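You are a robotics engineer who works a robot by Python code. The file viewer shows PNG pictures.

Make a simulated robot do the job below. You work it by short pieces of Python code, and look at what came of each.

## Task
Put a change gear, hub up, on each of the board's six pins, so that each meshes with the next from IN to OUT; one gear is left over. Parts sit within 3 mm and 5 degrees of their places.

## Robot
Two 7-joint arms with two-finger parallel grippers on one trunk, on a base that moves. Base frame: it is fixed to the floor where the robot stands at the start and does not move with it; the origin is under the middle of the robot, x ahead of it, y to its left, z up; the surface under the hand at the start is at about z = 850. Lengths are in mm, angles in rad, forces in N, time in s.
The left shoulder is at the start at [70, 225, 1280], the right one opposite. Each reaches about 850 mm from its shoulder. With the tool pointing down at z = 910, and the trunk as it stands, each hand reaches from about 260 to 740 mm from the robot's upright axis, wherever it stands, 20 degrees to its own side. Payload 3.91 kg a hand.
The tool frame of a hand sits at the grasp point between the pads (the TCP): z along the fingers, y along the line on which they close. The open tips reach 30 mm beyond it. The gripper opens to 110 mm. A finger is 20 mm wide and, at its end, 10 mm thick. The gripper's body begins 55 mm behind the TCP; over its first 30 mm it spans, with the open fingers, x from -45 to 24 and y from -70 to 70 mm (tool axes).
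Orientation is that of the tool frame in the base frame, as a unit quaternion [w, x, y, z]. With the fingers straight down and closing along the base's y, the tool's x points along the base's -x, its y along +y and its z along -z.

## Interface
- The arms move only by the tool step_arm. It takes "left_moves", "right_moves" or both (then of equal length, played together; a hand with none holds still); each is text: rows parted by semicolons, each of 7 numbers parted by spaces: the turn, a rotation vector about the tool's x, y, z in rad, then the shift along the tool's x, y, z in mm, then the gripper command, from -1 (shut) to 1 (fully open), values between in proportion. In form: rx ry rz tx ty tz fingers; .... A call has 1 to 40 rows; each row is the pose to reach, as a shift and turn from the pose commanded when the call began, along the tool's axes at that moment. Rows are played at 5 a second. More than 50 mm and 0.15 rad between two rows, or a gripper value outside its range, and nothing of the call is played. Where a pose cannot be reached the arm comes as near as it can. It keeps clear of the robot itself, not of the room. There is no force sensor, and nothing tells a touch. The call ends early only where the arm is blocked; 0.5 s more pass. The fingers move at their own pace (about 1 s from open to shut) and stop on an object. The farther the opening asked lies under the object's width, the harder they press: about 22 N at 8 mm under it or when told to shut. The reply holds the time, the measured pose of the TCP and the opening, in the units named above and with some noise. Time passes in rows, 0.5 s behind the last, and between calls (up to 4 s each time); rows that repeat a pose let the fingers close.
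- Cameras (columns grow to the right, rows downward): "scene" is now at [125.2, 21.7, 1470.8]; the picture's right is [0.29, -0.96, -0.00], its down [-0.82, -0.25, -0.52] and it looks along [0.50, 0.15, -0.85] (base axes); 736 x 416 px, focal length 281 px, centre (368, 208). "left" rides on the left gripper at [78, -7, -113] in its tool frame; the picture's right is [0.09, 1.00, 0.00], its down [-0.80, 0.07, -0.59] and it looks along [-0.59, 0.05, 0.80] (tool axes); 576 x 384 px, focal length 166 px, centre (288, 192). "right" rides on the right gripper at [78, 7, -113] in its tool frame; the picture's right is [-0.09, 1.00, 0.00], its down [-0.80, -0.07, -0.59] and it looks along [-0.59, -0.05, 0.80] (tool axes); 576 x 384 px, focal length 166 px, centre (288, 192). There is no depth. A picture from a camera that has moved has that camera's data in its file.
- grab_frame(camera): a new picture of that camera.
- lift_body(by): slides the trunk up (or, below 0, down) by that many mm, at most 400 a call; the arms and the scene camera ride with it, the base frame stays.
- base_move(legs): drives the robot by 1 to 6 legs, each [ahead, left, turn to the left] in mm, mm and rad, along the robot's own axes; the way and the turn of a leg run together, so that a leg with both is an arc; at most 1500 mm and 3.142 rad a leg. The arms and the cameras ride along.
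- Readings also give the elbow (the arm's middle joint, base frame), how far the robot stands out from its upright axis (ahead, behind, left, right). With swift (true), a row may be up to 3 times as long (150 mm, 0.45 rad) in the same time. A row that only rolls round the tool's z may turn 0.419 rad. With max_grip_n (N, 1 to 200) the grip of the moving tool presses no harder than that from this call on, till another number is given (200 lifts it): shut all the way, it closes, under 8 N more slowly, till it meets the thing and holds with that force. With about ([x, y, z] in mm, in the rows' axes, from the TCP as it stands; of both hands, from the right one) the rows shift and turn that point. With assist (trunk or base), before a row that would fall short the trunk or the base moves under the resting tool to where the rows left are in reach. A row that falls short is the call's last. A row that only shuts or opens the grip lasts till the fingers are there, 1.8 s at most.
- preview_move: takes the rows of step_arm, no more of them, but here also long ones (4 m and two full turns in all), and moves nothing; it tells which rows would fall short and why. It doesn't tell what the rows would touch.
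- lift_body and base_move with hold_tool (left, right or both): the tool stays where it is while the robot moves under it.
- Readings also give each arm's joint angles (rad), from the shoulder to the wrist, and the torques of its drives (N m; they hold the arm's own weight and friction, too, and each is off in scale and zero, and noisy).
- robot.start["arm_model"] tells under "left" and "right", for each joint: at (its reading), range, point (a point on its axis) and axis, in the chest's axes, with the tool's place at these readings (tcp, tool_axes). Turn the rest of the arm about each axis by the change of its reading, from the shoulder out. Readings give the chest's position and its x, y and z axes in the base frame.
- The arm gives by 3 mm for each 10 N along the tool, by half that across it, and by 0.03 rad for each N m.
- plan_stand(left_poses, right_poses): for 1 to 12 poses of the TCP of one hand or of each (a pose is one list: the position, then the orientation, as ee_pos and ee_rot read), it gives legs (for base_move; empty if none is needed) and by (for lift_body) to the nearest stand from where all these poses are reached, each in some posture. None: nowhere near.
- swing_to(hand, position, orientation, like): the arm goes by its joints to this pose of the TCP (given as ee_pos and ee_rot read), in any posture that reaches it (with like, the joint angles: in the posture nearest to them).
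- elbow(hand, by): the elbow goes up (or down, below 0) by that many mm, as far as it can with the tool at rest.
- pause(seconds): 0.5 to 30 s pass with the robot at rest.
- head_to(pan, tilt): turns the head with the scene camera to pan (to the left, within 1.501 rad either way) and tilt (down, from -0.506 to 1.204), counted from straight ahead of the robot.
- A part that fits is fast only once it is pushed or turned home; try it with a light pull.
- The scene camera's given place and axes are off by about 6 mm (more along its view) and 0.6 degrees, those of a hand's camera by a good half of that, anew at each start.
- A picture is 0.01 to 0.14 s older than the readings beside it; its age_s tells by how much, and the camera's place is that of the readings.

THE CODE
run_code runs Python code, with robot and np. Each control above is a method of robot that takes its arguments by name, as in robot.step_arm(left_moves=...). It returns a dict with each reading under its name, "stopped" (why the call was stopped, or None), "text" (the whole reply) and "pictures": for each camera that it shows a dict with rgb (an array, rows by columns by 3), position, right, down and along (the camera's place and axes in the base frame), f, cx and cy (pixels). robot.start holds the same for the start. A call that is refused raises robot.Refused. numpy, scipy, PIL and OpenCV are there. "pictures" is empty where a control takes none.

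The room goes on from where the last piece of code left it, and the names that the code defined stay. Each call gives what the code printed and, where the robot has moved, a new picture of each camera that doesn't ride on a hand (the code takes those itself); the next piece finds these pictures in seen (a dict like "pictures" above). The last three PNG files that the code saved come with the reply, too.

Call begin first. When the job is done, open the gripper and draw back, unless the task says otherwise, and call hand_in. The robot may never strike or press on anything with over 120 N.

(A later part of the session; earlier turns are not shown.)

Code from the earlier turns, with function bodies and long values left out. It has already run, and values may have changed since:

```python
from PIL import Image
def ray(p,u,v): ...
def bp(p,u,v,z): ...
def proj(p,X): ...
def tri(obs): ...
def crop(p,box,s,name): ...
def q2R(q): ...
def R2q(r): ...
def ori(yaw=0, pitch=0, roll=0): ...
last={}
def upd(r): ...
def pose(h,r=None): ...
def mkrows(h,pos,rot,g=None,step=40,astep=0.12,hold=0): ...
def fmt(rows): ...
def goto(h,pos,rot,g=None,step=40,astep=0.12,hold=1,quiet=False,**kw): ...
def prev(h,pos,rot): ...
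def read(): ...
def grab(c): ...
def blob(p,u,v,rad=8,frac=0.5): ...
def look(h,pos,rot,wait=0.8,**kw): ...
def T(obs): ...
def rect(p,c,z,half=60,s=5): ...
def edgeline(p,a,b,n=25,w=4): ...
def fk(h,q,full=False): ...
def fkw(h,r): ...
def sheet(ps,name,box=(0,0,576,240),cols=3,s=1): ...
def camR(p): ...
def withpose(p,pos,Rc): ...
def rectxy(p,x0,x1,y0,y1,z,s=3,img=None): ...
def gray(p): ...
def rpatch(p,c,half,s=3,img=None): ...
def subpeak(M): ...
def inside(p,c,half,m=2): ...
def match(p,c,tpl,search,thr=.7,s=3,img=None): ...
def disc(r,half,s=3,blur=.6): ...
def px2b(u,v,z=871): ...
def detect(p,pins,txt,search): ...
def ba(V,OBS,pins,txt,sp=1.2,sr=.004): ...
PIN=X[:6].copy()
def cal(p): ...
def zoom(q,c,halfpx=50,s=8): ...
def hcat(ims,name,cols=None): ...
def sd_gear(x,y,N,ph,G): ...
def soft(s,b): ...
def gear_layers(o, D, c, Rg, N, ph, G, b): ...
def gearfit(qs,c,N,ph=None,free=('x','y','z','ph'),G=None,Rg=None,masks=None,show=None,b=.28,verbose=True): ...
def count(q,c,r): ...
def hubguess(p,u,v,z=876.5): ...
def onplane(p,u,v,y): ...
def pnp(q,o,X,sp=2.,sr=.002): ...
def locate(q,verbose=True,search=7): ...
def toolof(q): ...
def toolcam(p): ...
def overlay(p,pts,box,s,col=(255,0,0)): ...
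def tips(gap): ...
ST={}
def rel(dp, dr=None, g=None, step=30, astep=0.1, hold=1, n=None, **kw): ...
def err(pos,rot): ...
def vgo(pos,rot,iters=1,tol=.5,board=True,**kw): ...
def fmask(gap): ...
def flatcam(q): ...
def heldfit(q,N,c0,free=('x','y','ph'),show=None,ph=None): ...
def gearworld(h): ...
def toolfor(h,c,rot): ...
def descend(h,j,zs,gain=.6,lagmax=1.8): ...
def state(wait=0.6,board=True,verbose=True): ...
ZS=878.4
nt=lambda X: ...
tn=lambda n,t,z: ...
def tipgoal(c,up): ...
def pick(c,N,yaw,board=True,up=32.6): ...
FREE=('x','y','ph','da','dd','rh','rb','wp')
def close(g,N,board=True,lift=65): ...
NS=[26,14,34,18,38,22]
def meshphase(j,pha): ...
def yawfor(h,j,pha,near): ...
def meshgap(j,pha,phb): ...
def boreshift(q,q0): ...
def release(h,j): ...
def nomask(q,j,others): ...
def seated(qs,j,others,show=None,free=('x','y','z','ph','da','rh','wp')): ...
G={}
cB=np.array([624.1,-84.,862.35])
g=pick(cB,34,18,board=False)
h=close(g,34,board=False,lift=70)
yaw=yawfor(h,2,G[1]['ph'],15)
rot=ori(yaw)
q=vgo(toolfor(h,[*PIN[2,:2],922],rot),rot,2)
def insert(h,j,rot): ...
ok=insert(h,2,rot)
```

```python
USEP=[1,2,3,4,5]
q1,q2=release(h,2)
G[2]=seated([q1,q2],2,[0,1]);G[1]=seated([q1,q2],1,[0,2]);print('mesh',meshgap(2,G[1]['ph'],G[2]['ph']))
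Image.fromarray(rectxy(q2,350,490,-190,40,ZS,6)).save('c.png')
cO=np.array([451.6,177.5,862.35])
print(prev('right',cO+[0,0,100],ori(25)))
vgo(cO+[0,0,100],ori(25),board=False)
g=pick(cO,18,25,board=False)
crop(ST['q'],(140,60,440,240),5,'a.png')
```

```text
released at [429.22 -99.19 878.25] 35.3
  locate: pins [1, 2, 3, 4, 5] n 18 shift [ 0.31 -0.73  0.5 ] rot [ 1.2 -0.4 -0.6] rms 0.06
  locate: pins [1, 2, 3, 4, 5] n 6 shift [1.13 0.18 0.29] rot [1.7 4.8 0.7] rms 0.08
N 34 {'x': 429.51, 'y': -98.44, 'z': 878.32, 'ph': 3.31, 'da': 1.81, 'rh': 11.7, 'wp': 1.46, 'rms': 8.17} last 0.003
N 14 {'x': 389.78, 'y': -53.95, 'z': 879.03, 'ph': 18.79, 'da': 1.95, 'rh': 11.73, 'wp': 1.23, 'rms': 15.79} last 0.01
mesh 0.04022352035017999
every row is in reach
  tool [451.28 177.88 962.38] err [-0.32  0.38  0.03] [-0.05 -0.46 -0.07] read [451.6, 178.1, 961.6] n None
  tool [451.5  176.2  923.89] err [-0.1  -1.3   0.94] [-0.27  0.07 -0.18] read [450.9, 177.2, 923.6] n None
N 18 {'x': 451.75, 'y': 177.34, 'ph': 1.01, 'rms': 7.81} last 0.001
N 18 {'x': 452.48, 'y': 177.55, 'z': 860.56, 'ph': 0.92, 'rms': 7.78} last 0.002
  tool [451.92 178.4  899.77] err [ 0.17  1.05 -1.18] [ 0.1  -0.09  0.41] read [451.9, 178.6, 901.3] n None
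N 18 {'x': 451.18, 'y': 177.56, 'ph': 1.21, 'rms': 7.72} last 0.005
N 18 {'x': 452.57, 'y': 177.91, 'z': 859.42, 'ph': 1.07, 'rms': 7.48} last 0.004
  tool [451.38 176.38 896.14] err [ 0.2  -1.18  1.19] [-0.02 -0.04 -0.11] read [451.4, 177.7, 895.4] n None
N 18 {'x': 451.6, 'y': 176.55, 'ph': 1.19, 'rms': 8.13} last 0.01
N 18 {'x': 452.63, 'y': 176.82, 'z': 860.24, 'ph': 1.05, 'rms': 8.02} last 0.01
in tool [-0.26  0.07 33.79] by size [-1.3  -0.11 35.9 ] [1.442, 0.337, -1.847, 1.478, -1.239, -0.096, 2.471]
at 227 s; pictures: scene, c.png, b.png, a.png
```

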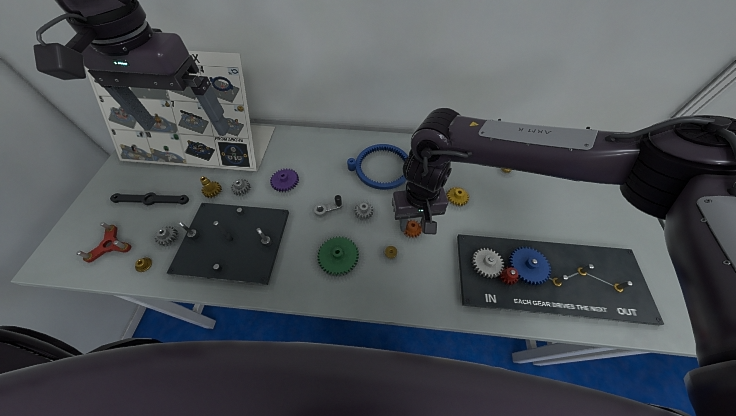

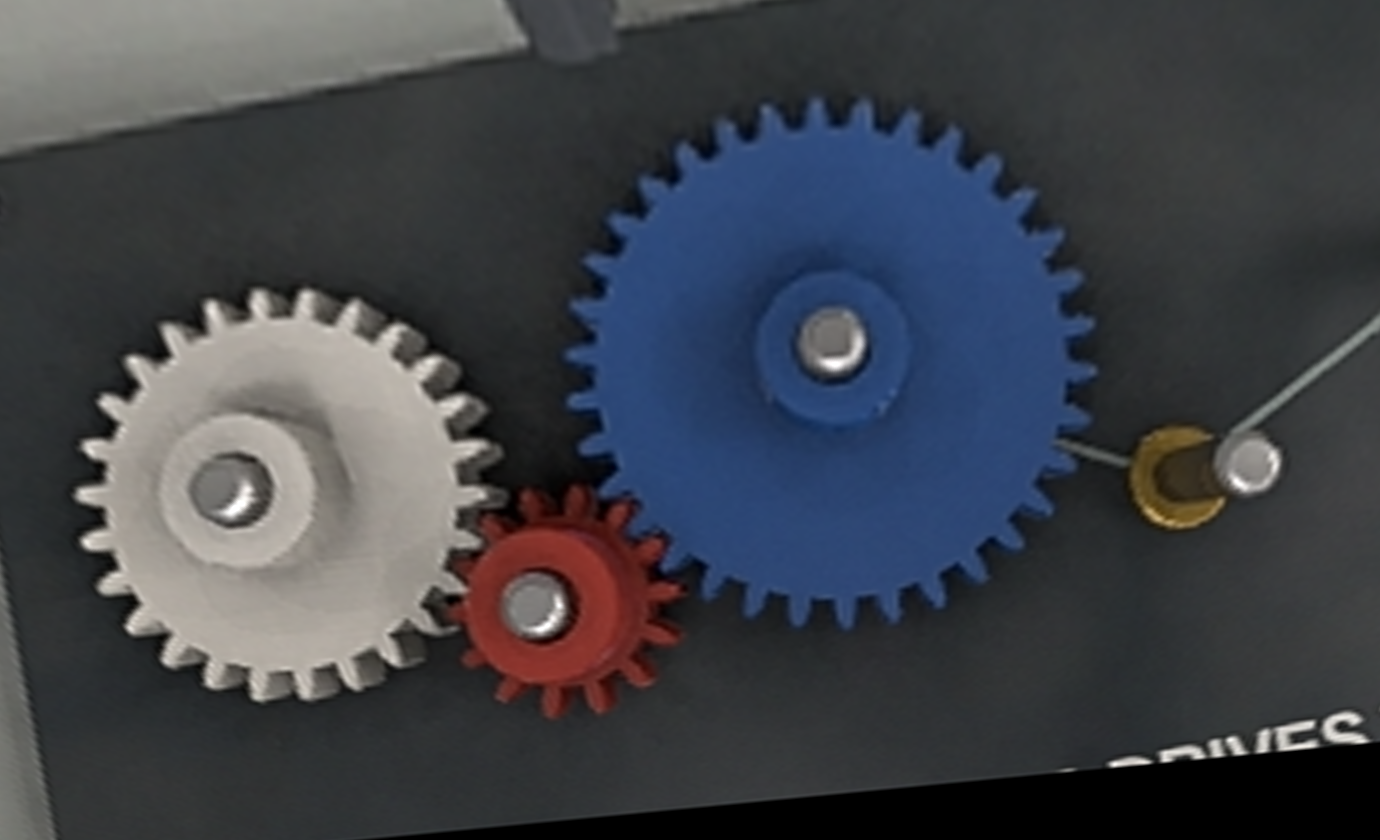

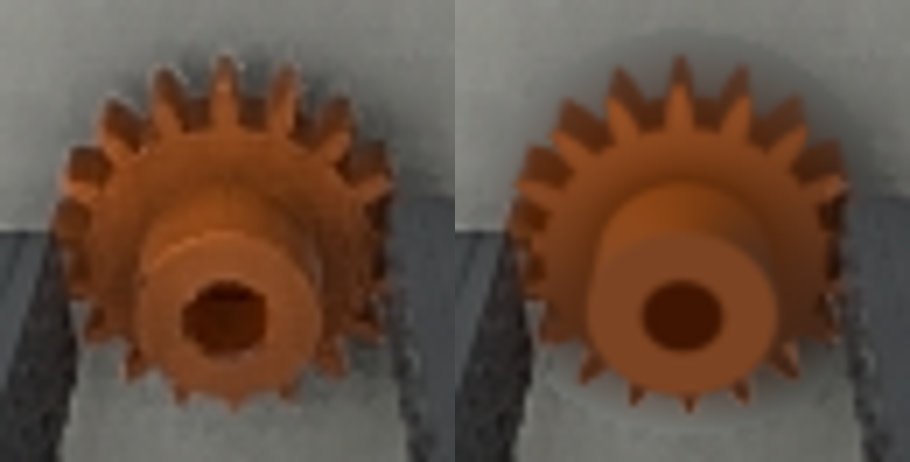

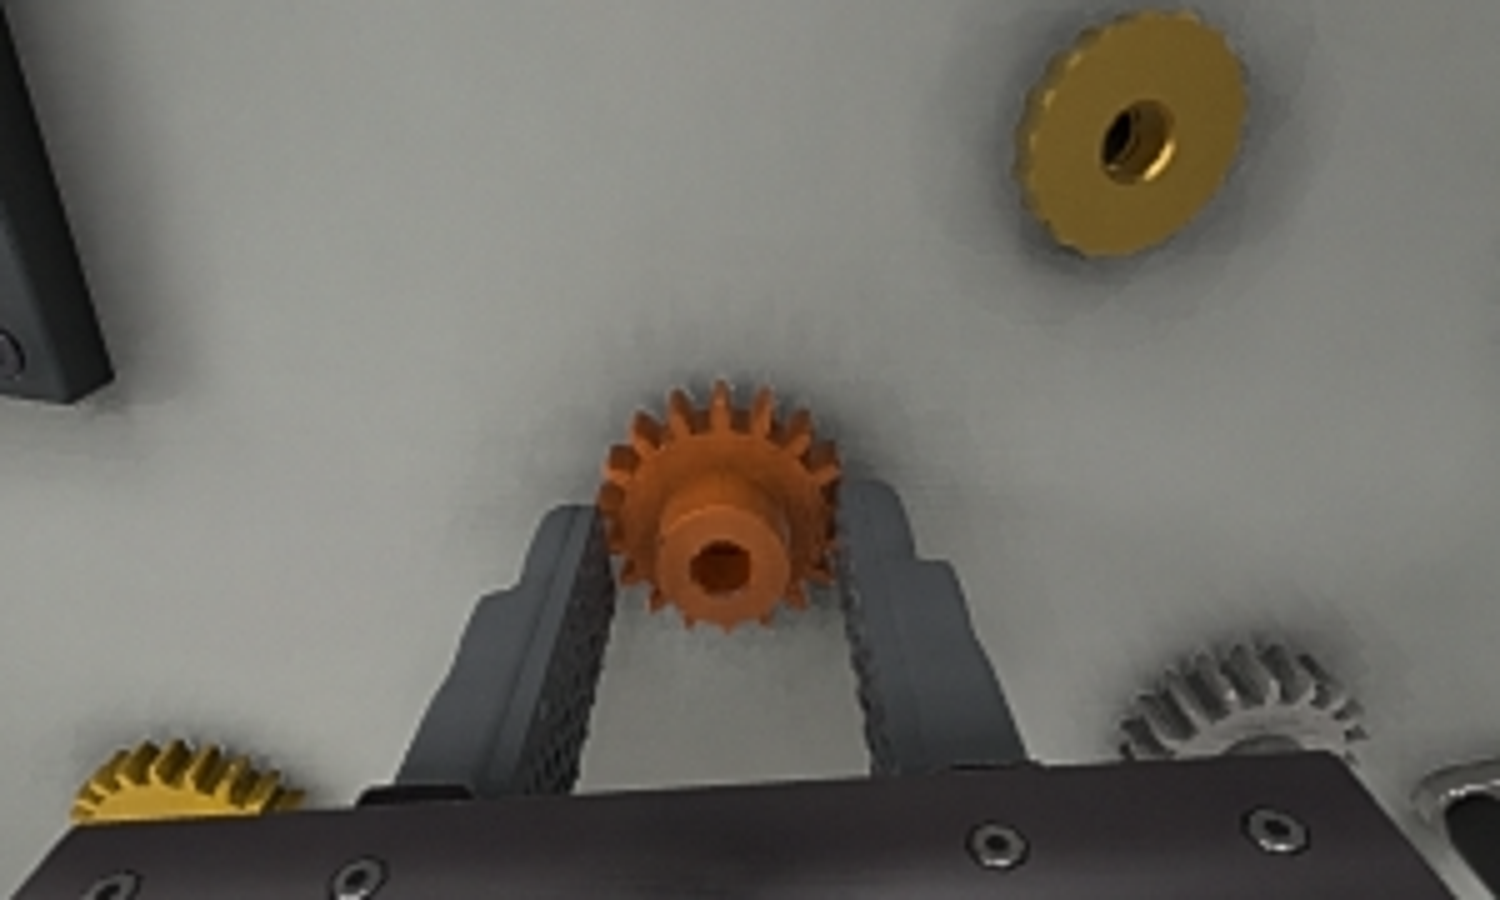

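```python
h=close(g,18,board=False,lift=75)
yaw=yawfor(h,3,G[2]['ph'],13);print('yaw',yaw);rot=ori(yaw)
USEP=[1,2,4,5]
print(prev('right',toolfor(h,[*PIN[3,:2],936],rot),rot))
vgo(toolfor(h,[*PIN[3,:2],936],rot),rot,board=False);state()
q=vgo(toolfor(h,[*PIN[3,:2],922],rot),rot,2)
heldfit(q,18,h['c'],('x','y','ph'),ph=h['ph'])
crop(q,(140,60,440,240),5,'a.png');print(last['right_joint angles'])
```

```text
gap 23.2 z in hand -34.2 by reading -33.45
N 18 {'x': 0.24, 'y': -0.12, 'ph': 16.51, 'rms': 8.02} last 0.002
N 18 {'x': 0.33, 'y': -0.11, 'ph': 16.19, 'rms': 8.58} last 0.006
N 18 {'x': 0.26, 'y': -0.11, 'ph': 16.22, 'da': 1.99, 'dd': 3.05, 'rh': 11.37, 'rb': 5.31, 'wp': 1.3, 'rms': 7.72} last 0.014
gap 23.2
yaw 19.918967938002346
every row is in reach
  tool [ 410.39 -159.39  970.27] err [-0.51  1.69  0.07] [-0.08  0.    0.19] read [410.4, -160.3, 971.0] n None
  locate: pins [1, 2, 4, 5] n 17 shift [ 0.   -0.33  0.47] rot [-0.3  0.1 -0.1] rms 0.07
  tool [ 410.83 -160.67  955.65] err [-0.07  0.42 -0.56] [ 0.34 -0.04 -0.13] read [410.8, -160.7, 954.8] n 17
  tool [ 410.08 -161.1   955.83] err [-0.82 -0.02 -0.37] [-0.14 -0.15 -0.14] read [409.4, -160.7, 954.7] n 17
N 18 {'x': 0.11, 'y': -0.28, 'ph': 16.36, 'rms': 11.96} last 0.005
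[1.501, 1.443, -1.77, 1.981, -1.326, -0.119, 1.941]
at 239 s; pictures: scene, b.png, a.png
```

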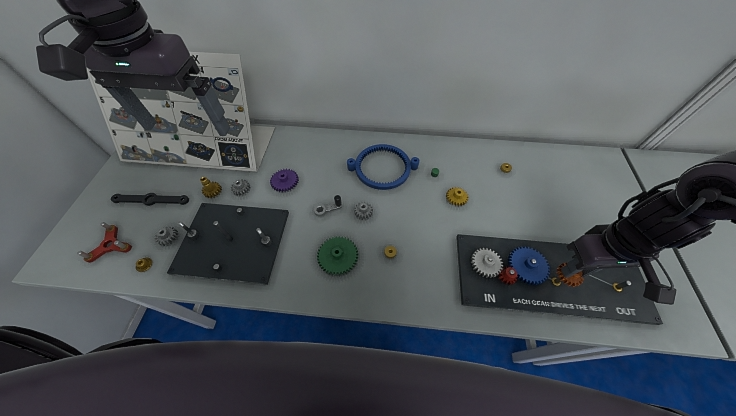

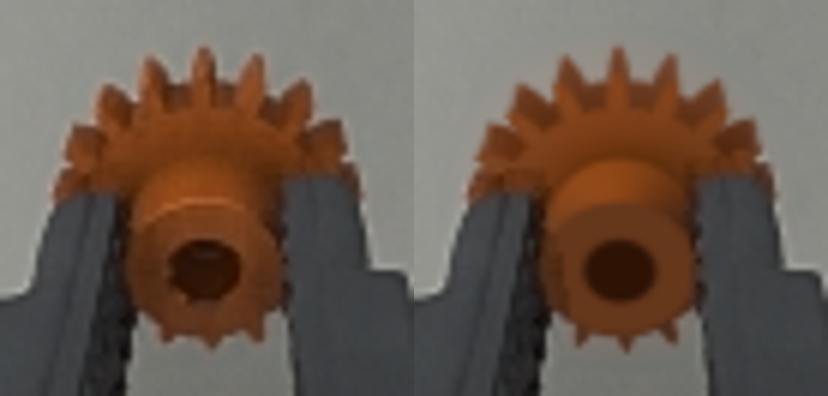

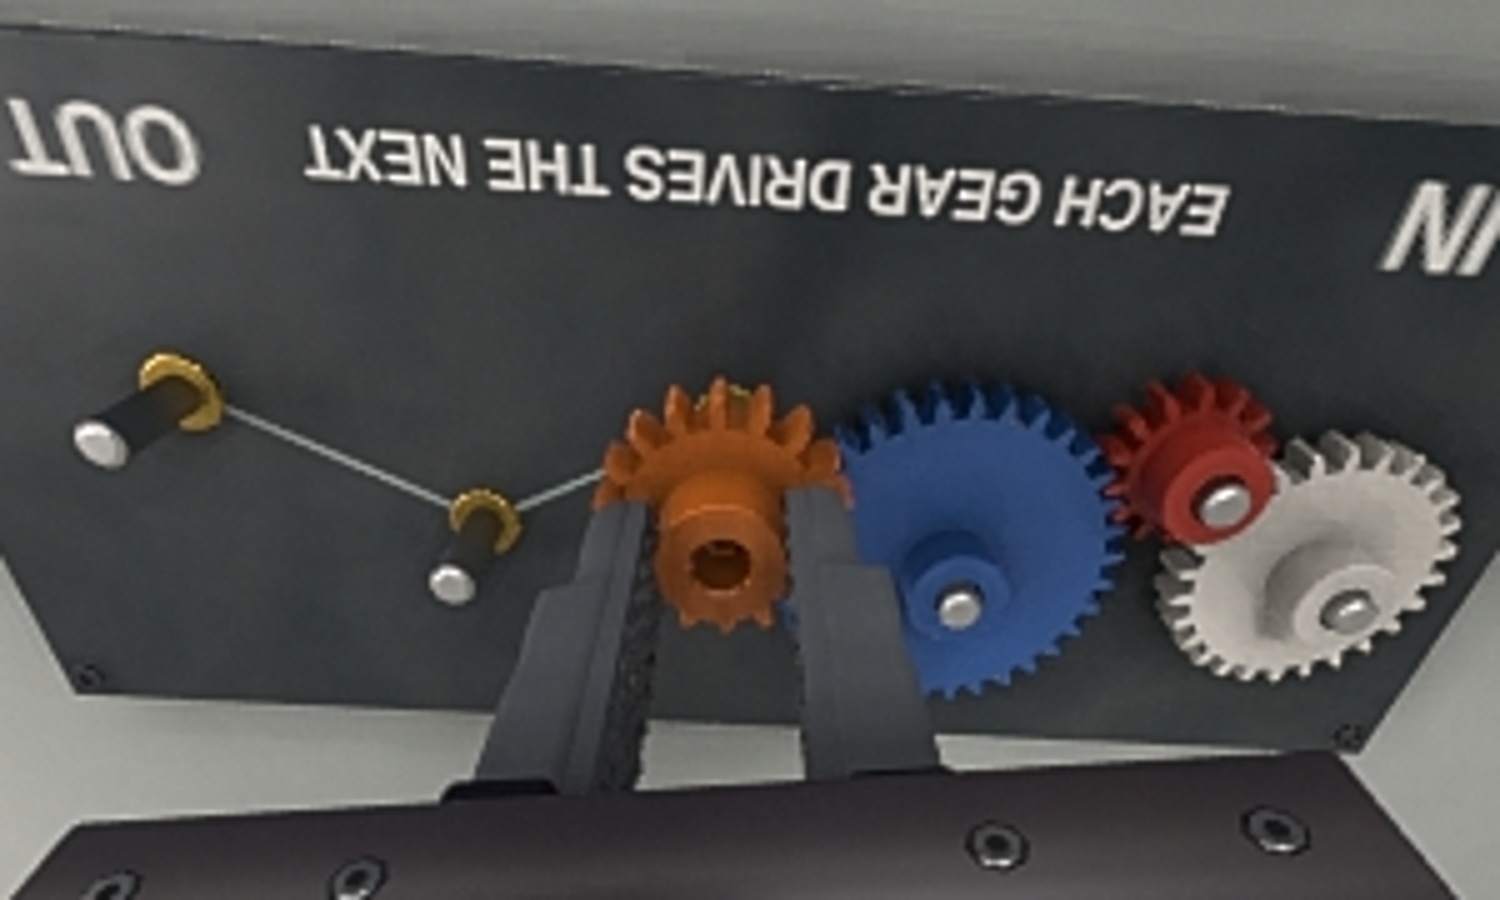

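```python
h['c']=np.array([0.03,-.11,-33.7])
ok=insert(h,3,rot);print(ok)
crop(ST['q'],(170,80,410,224),6,'a.png')
```

```text
tool [ 411.66 -161.52  947.52] err [ 0.54 -0.51  0.82] [-0.1  -0.18 -0.14] read [412.0, -161.6, 947.3] n 17
  tool [ 411.37 -160.39  946.62] err [ 0.25  0.62 -0.08] [0.39 0.04 0.36] read [410.7, -160.6, 945.9] n 17
  tool [ 411.13 -161.27  946.81] err [ 0.01 -0.26  0.11] [-0.25  0.47 -0.13] read [411.2, -160.8, 947.3] n 17
want 910.0 got 909.59 off [-0.49  0.48] tilt [-0.15  0.62] ph 16.00 slip [ 0.01 -0.01  0.99] n 17 tq [6.31, 1.28, 7.63, 1.68]
want 907.0 got 907.46 off [0.32 0.08] tilt [-0.09  0.5 ] ph 16.00 slip [-0.02 -0.01  0.99] n 17 tq [6.23, 1.85, 7.32, 0.82]
want 904.0 got 903.68 off [0.32 0.1 ] tilt [-0.07  0.53] ph 16.00 slip [-0.03 -0.    0.99] n 17 tq [6.17, 1.56, 7.47, 1.21]
want 900.0 got 900.70 off [0.29 0.05] tilt [-0.06  0.51] ph 16.00 slip [ 0.01 -0.    0.99] n 17 tq [6.19, 1.9, 7.27, 0.78]
want 896.0 got 895.83 off [0.18 0.06] tilt [-0.07  0.45] ph 16.00 slip [ 0.03 -0.01  0.99] n 17 tq [6.21, 2.37, 7.42, 1.16]
want 893.0 got 893.18 off [0.03 0.1 ] tilt [-0.03  0.28] ph 16.00 slip [-0.01 -0.01  0.99] n 17 tq [5.16, 2.44, 6.32, 1.47]
mesh error mm -0.05291859377454251
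want 890.5 got 890.39 off [-0.01  0.14] tilt [-0.05  0.25] ph 16.00 slip [0.03 0.   0.99] n 17 tq [5.4, 2.15, 6.08, 1.35]
want 888.0 got 887.75 off [-0.02  0.12] tilt [-0.05  0.24] ph 16.02 slip [-0.01  0.02  0.99] n 17 tq [5.54, 2.92, 6.19, 1.29]
want 885.0 got 885.05 off [0.02 0.13] tilt [-0.06  0.31] ph 16.03 slip [-0.03  0.03  0.99] n 17 tq [5.49, 2.59, 5.93, 1.34]
want 882.0 got 882.49 off [-0.04  0.13] tilt [-0.08  0.19] ph 16.02 slip [-0.02  0.03  0.99] n 17 tq [5.42, 2.66, 6.06, 1.9]
want 879.5 got 878.62 off [-0.06  0.16] tilt [-0.04  0.02] ph 16.07 slip [ 0.03 -0.01  0.97] n 17 tq [5.13, 2.3, 5.55, 1.52]
want 877.3 got 878.48 off [-0.04  0.16] tilt [-0.03  0.16] ph 16.05 slip [-0.    0.01  0.99] n 17 tq [5.47, 2.04, 6.55, 1.23]
True
at 257 s; pictures: scene, a.png
```

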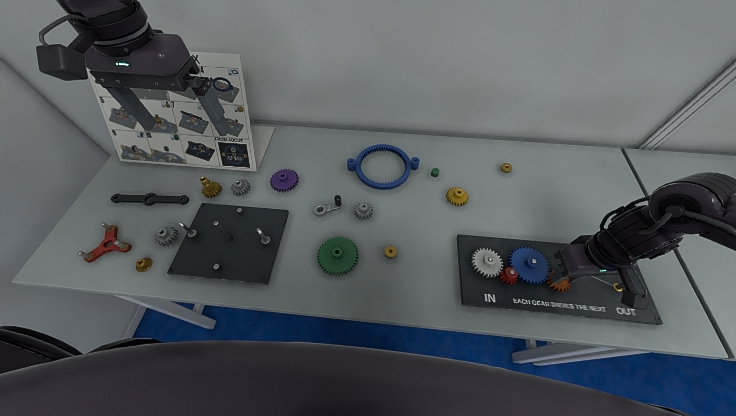

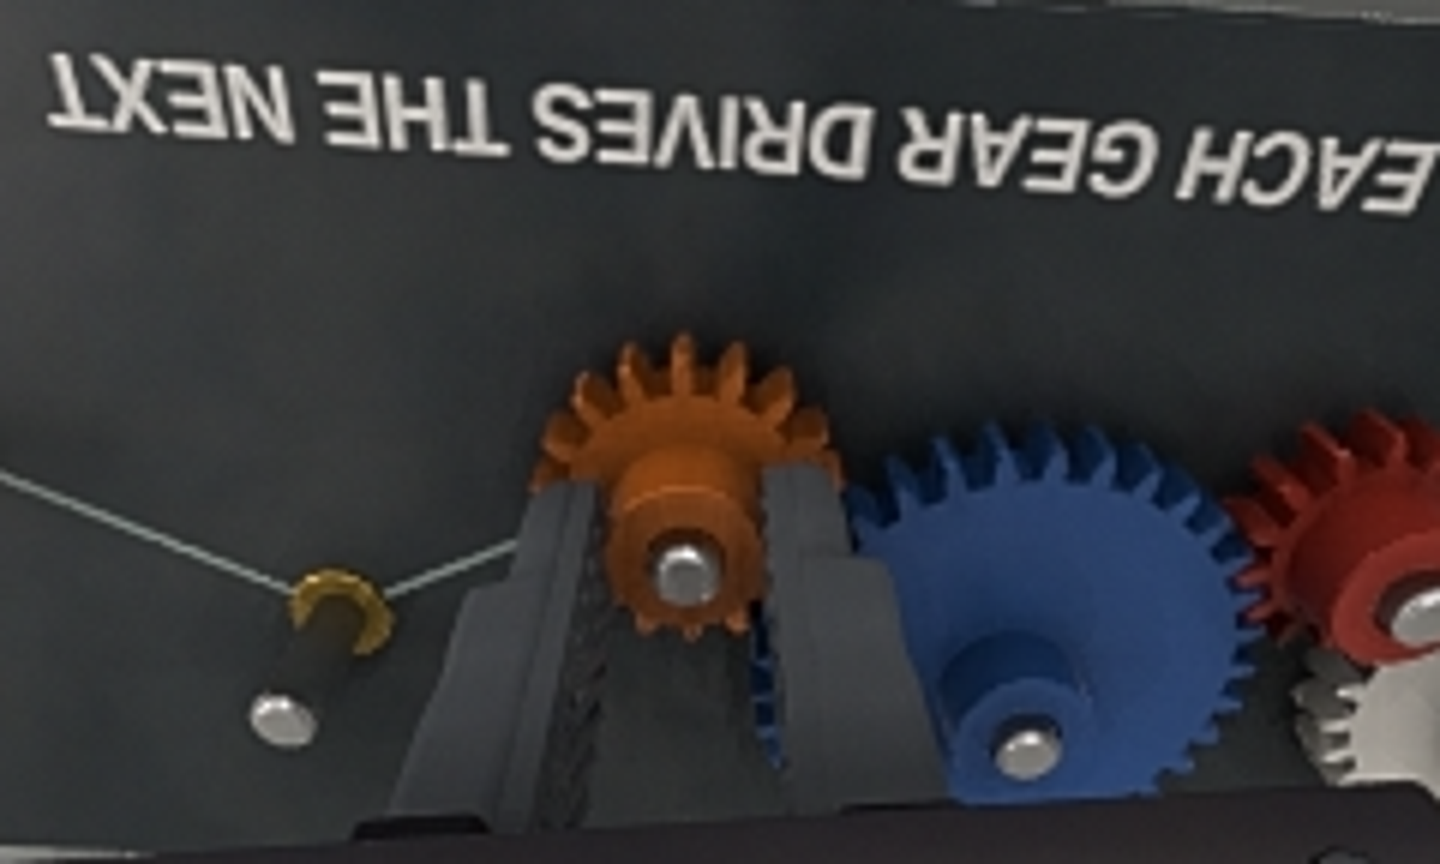

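```python
USEP=[1,2,3,4,5]
q1,q2=release(h,3)
G[3]=seated([q1,q2],3,[2]);G[2]=seated([q1,q2],2,[1,3]);print('mesh',meshgap(3,G[2]['ph'],G[3]['ph']))
Image.fromarray(rectxy(q2,350,490,-250,-20,ZS,6)).save('c.png')
vgo(tn(410,40,1000),ori(30),board=False)
r=upd(robot.base_move(legs=[[0,190,0]]));print(r['stopped'],r['robot x, y, heading'])
q=state(board=False)
cG=np.array([331.,330,862.35])
print(prev('right',cG+[0,0,100],ori(30)),prev('right',cG+[0,0,32],ori(30)))
crop(q,(0,0,576,260),3,'a.png')
```

```text
released at [ 411.3  -161.45  878.78] 35.9
  locate: pins [1, 2, 3, 4, 5] n 18 shift [ 0.07 -0.3   0.13] rot [0.8 0.4 0.2] rms 0.05
  locate: pins [1, 2, 3, 4, 5] n 18 shift [ 0.11  0.32 -0.95] rot [-0.3 -0.3 -0.4] rms 0.05
N 18 {'x': 411.16, 'y': -161.07, 'z': 878.53, 'ph': 16.01, 'da': 1.89, 'rh': 11.54, 'wp': 1.41, 'rms': 13.57} last 0.008
N 34 {'x': 429.58, 'y': -98.38, 'z': 878.23, 'ph': 3.26, 'da': 2.0, 'rh': 11.92, 'wp': 1.47, 'rms': 7.99} last 0.005
mesh -0.0851292683605906
  tool [ 394.32  118.2  1000.2 ] err [-0.51  0.7   0.2 ] [-0.36 -0.4  -0.23] read [392.0, 119.4, 1000.1] n None
None [-64.5, 331.2, 0.186]
every row is in reach every row is in reach
at 270 s; pictures: scene, c.png, a.png
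```

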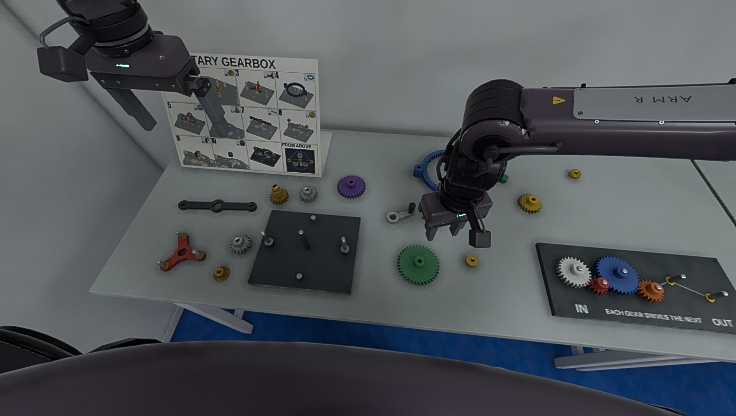

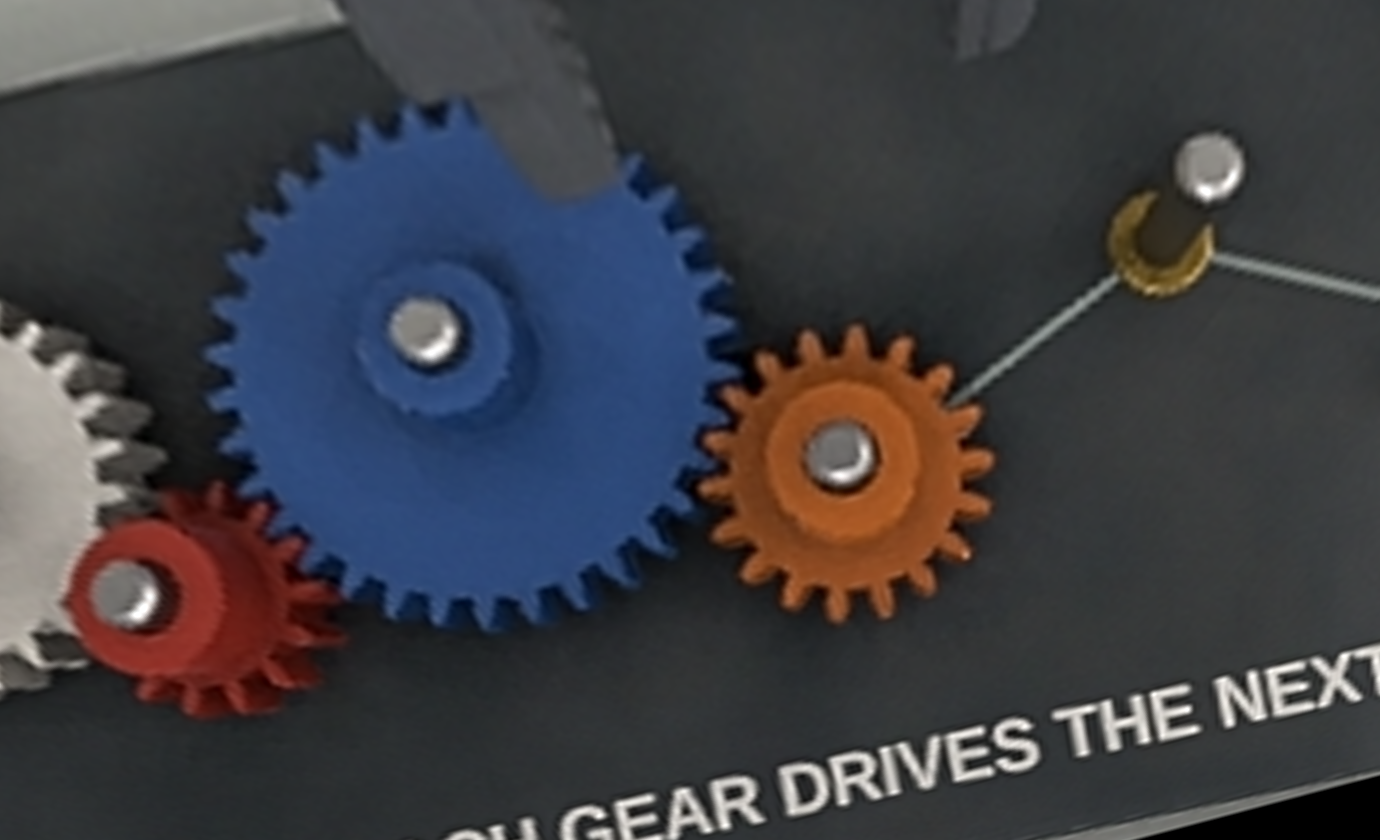

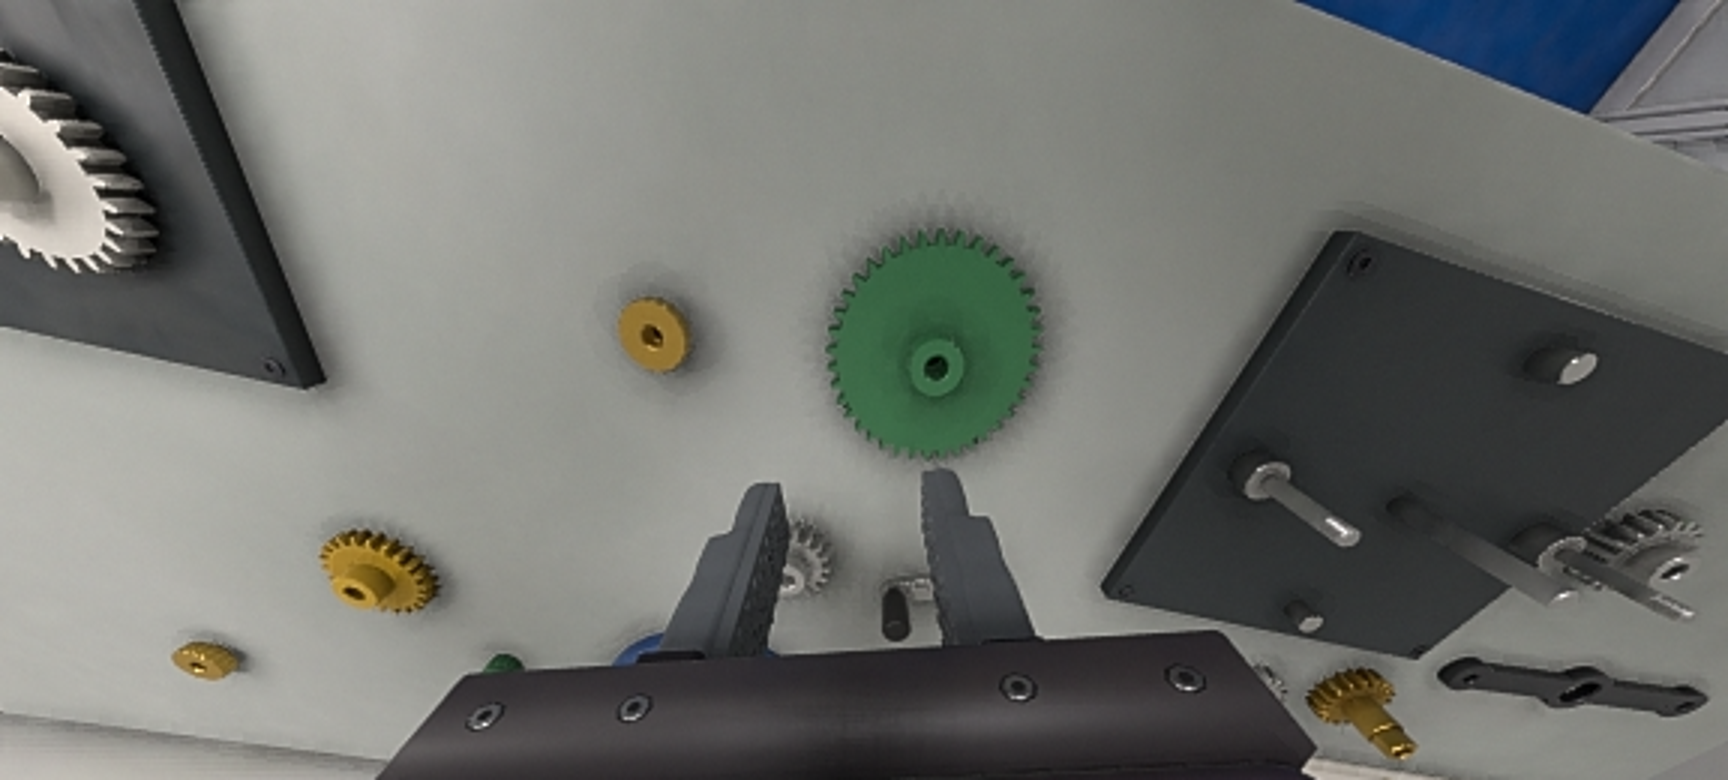

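```python
cG=hubguess(q,936/3,367/3);print(cG,count(q,cG,47.5))
vgo(cG+[0,0,100],ori(30),board=False)
g=pick(cG,38,30,board=False)
crop(ST['q'],(140,60,440,240),5,'a.png')
```

```text
[327.54034562 330.47869121 862.3       ] [(38, 22), (39, 19), (37, 13)]
  tool [328.77 331.09 963.15] err [1.23 0.61 0.85] [ 0.16 -0.13  0.31] read [328.2, 331.0, 963.0] n None
  tool [327.48 329.1  922.96] err [-0.06 -1.37  0.01] [ 0.02  0.04 -0.11] read [328.1, 329.2, 922.5] n None
N 38 {'x': 327.44, 'y': 331.52, 'ph': 6.33, 'rms': 5.33} last 0.006
N 38 {'x': 327.93, 'y': 331.72, 'z': 860.68, 'ph': 6.3, 'rms': 5.09} last 0.007
  tool [328.42 332.32 901.49] err [0.98 0.79 0.54] [ 0.05  0.03 -0.15] read [329.5, 331.0, 899.6] n None
N 38 {'x': 328.77, 'y': 332.66, 'ph': 6.2, 'rms': 5.41} last 0.005
N 38 {'x': 328.72, 'y': 332.65, 'z': 862.5, 'ph': 6.22, 'rms': 5.42} last 0.007
  tool [328.47 331.82 894.2 ] err [-0.3  -0.84 -0.75] [ 0.06  0.11 -0.15] read [329.1, 332.5, 892.6] n None
N 38 {'x': 328.18, 'y': 331.48, 'ph': 6.23, 'rms': 5.44} last 0.003
N 38 {'x': 328.13, 'y': 331.46, 'z': 862.5, 'ph': 6.23, 'rms': 5.45} last 0.008
in tool [ 0.38 -0.22 31.85] by size [ 0.43 -0.2  31.69] [1.541, 0.428, -2.039, 1.857, -1.112, -0.161, 2.641]
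at 276 s; pictures: scene, b.png, a.png
```

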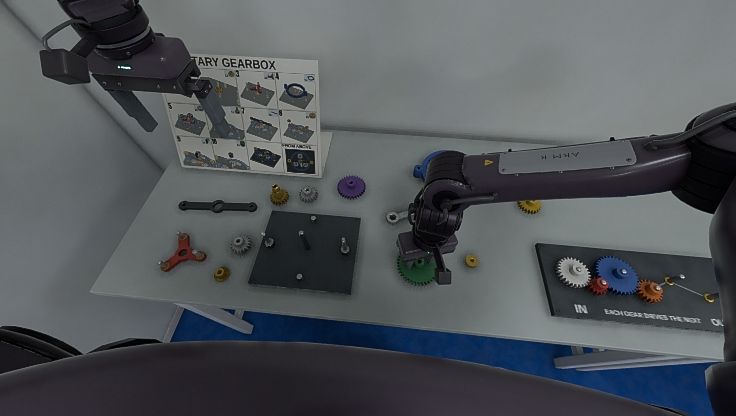

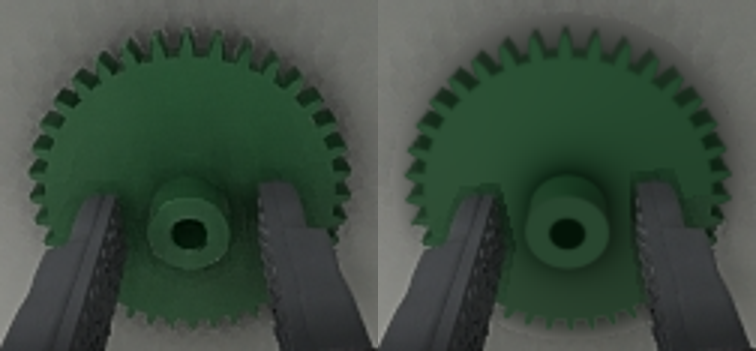

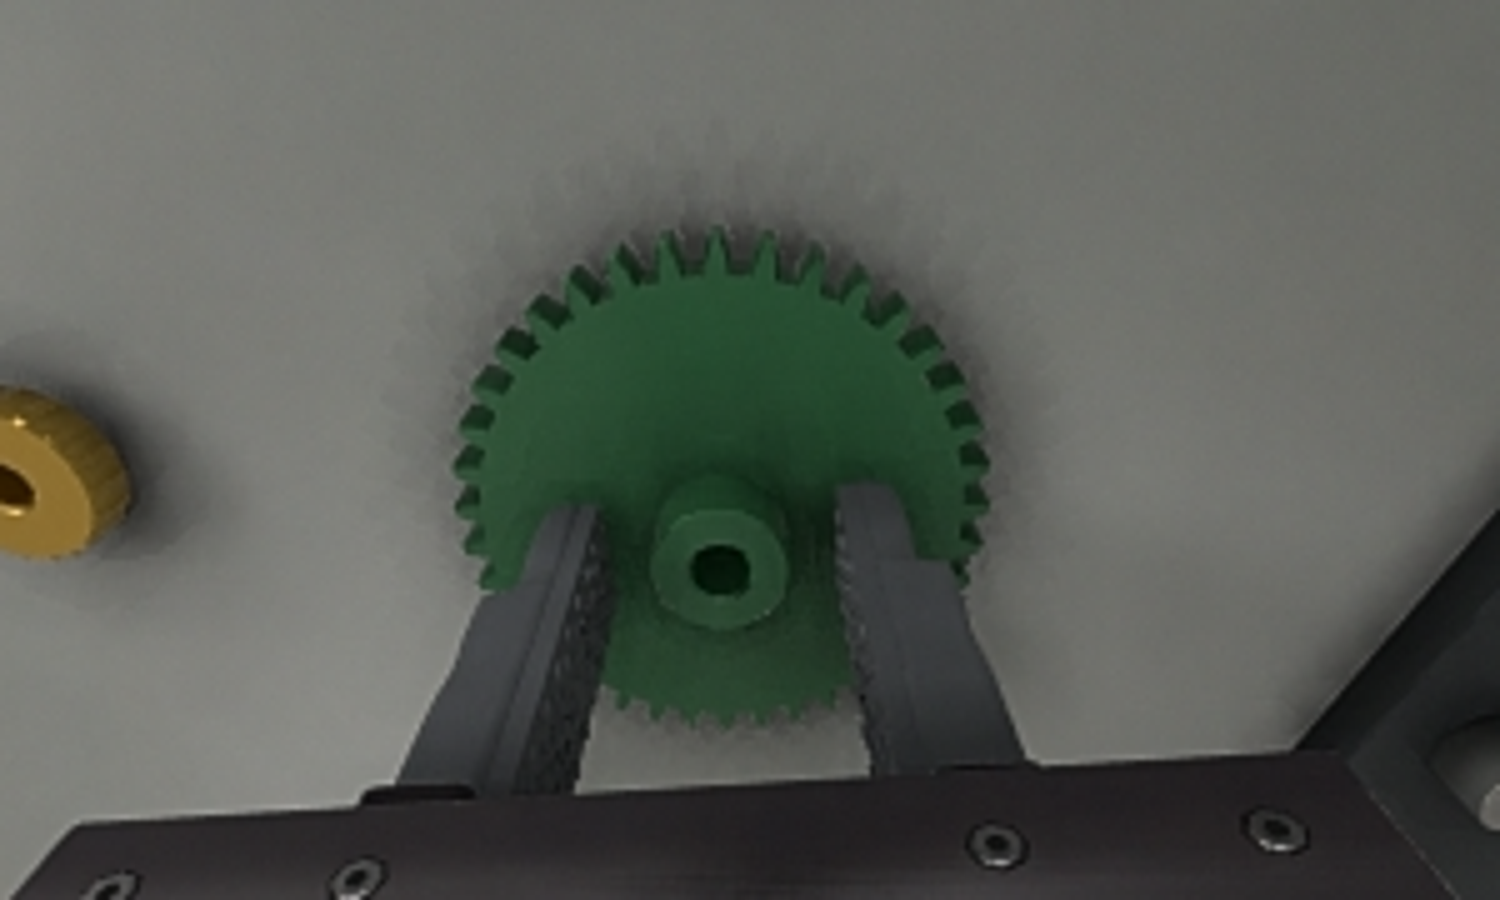

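```python
rel([0,0,2],n=1);q=state(board=False);print(ST['p'][2],last['right_ee_pos'][2])
g2=gearfit(q,g['c'],38,g['ph'],masks=fmask(41));print('by size',ST['R'].inv().apply(g2['c']-ST['p']))
h=close(g,38,board=False,lift=100)
heldfit(ST['q'],38,h['c'],('x','y','z','ph','tx','ty'),ph=h['ph'])
r=upd(robot.base_move(legs=[[0,-330,0]]));print(r['stopped'],r['robot x, y, heading'],r['right_finger_gap'])
q=state();crop(q,(0,0,576,260),3,'a.png')
```

```text
895.6962825206003 895.6
N 38 {'x': 328.96, 'y': 331.01, 'z': 861.26, 'ph': 6.11, 'rms': 5.57} last 0.001
by size [ 0.50340036 -0.73829024 34.43902332]
gap 23.0 z in hand -32.75 by reading -32.45
N 38 {'x': -1.03, 'y': -0.13, 'ph': 4.79, 'rms': 5.91} last 0.011
N 38 {'x': -0.97, 'y': -0.17, 'ph': 4.77, 'rms': 7.23} last 0.001
N 38 {'x': -1.36, 'y': -0.09, 'ph': 4.76, 'da': 1.77, 'dd': 3.24, 'rh': 12.92, 'rb': 5.25, 'wp': 1.17, 'rms': 6.43} last 0.015
gap 23.0
N 38 {'x': -0.57, 'y': -0.2, 'z': -34.36, 'ph': 4.79, 'tx': 0.21, 'ty': 0.33, 'rms': 6.34} last 0.009
None [-0.2, 10.3, 0.194] 23.0
  locate: pins [1, 2, 3, 4] n 13 shift [-0.41  0.35  0.23] rot [ 1.   1.  -1.6] rms 0.05
at 286 s; pictures: scene, b.png, a.png
```

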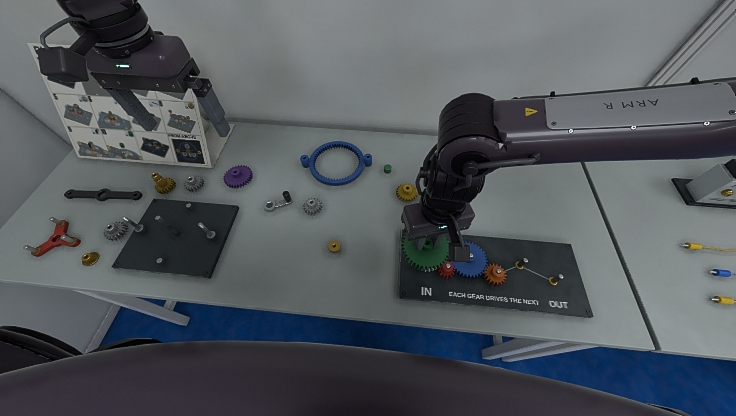

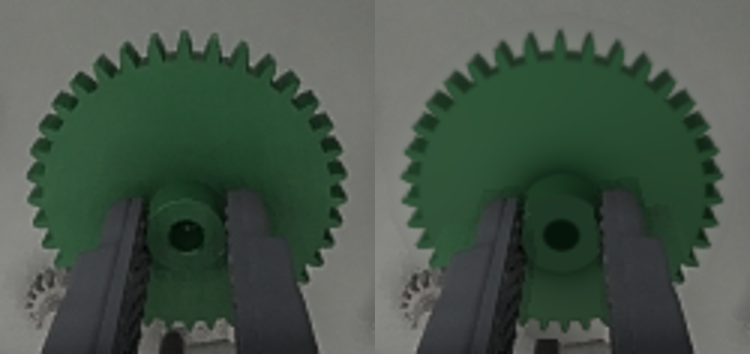

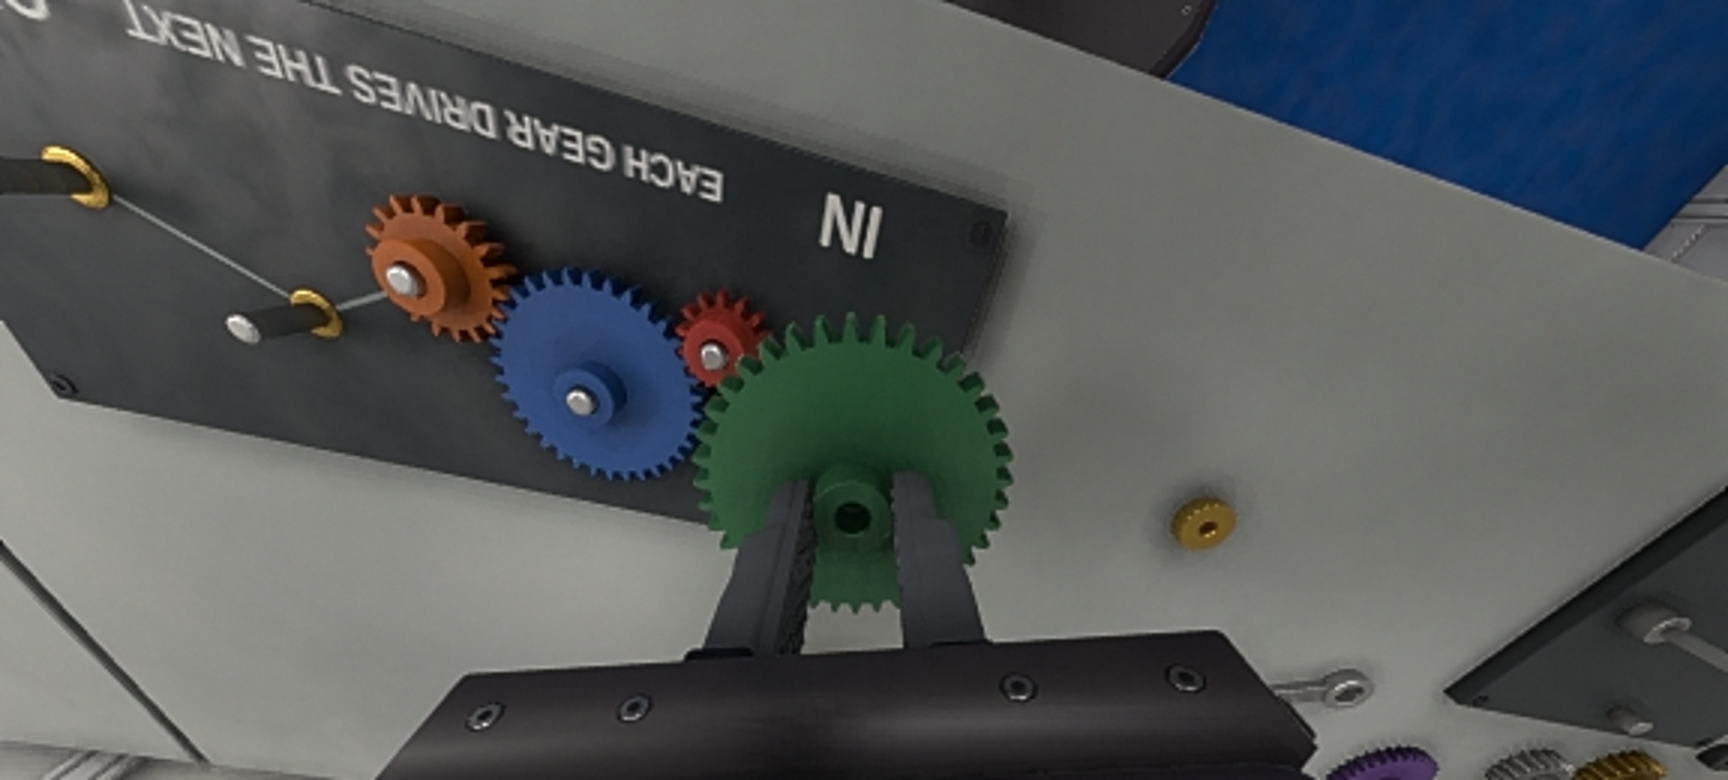

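```python
h['c']=np.array([-1.1,-.12,-32.9])
yaw=yawfor(h,4,G[3]['ph'],15);print('yaw',yaw);rot=ori(yaw)
USEP=[1,2,3,5]
print(prev('right',toolfor(h,[*PIN[4,:2],940],rot),rot))
vgo(toolfor(h,[*PIN[4,:2],940],rot),rot)
q=vgo(toolfor(h,[*PIN[4,:2],922],rot),rot,2)
heldfit(q,38,h['c'],('x','y','ph'),ph=h['ph']);heldfit(q,38,h['c'],FREE,ph=h['ph'])
crop(q,(140,60,440,240),5,'a.png');print(last['right_joint angles'])
```

```text
yaw 19.29704561625427
every row is in reach
  tool [ 454.74 -215.93  972.54] err [-0.18  0.3  -0.36] [-0.17 -0.08  0.01] read [454.9, -215.7, 972.3] n 17
  tool [ 454.55 -216.69  953.77] err [-0.37 -0.46 -1.13] [0.33 0.08 0.  ] read [455.2, -217.1, 953.3] n 17
  tool [ 454.79 -216.62  955.81] err [-0.13 -0.39  0.91] [-0.16  0.01  0.02] read [454.7, -215.7, 956.7] n 17
N 38 {'x': -1.09, 'y': -0.18, 'ph': 4.79, 'rms': 7.2} last 0.004
N 38 {'x': -1.01, 'y': -0.2, 'ph': 4.78, 'da': 2.24, 'dd': 2.83, 'rh': 12.9, 'rb': 5.28, 'wp': 1.54, 'rms': 7.14} last 0.015
[1.758, 1.152, -2.096, 1.969, -1.215, -0.068, 2.21]
at 291 s; pictures: scene, a.png
```

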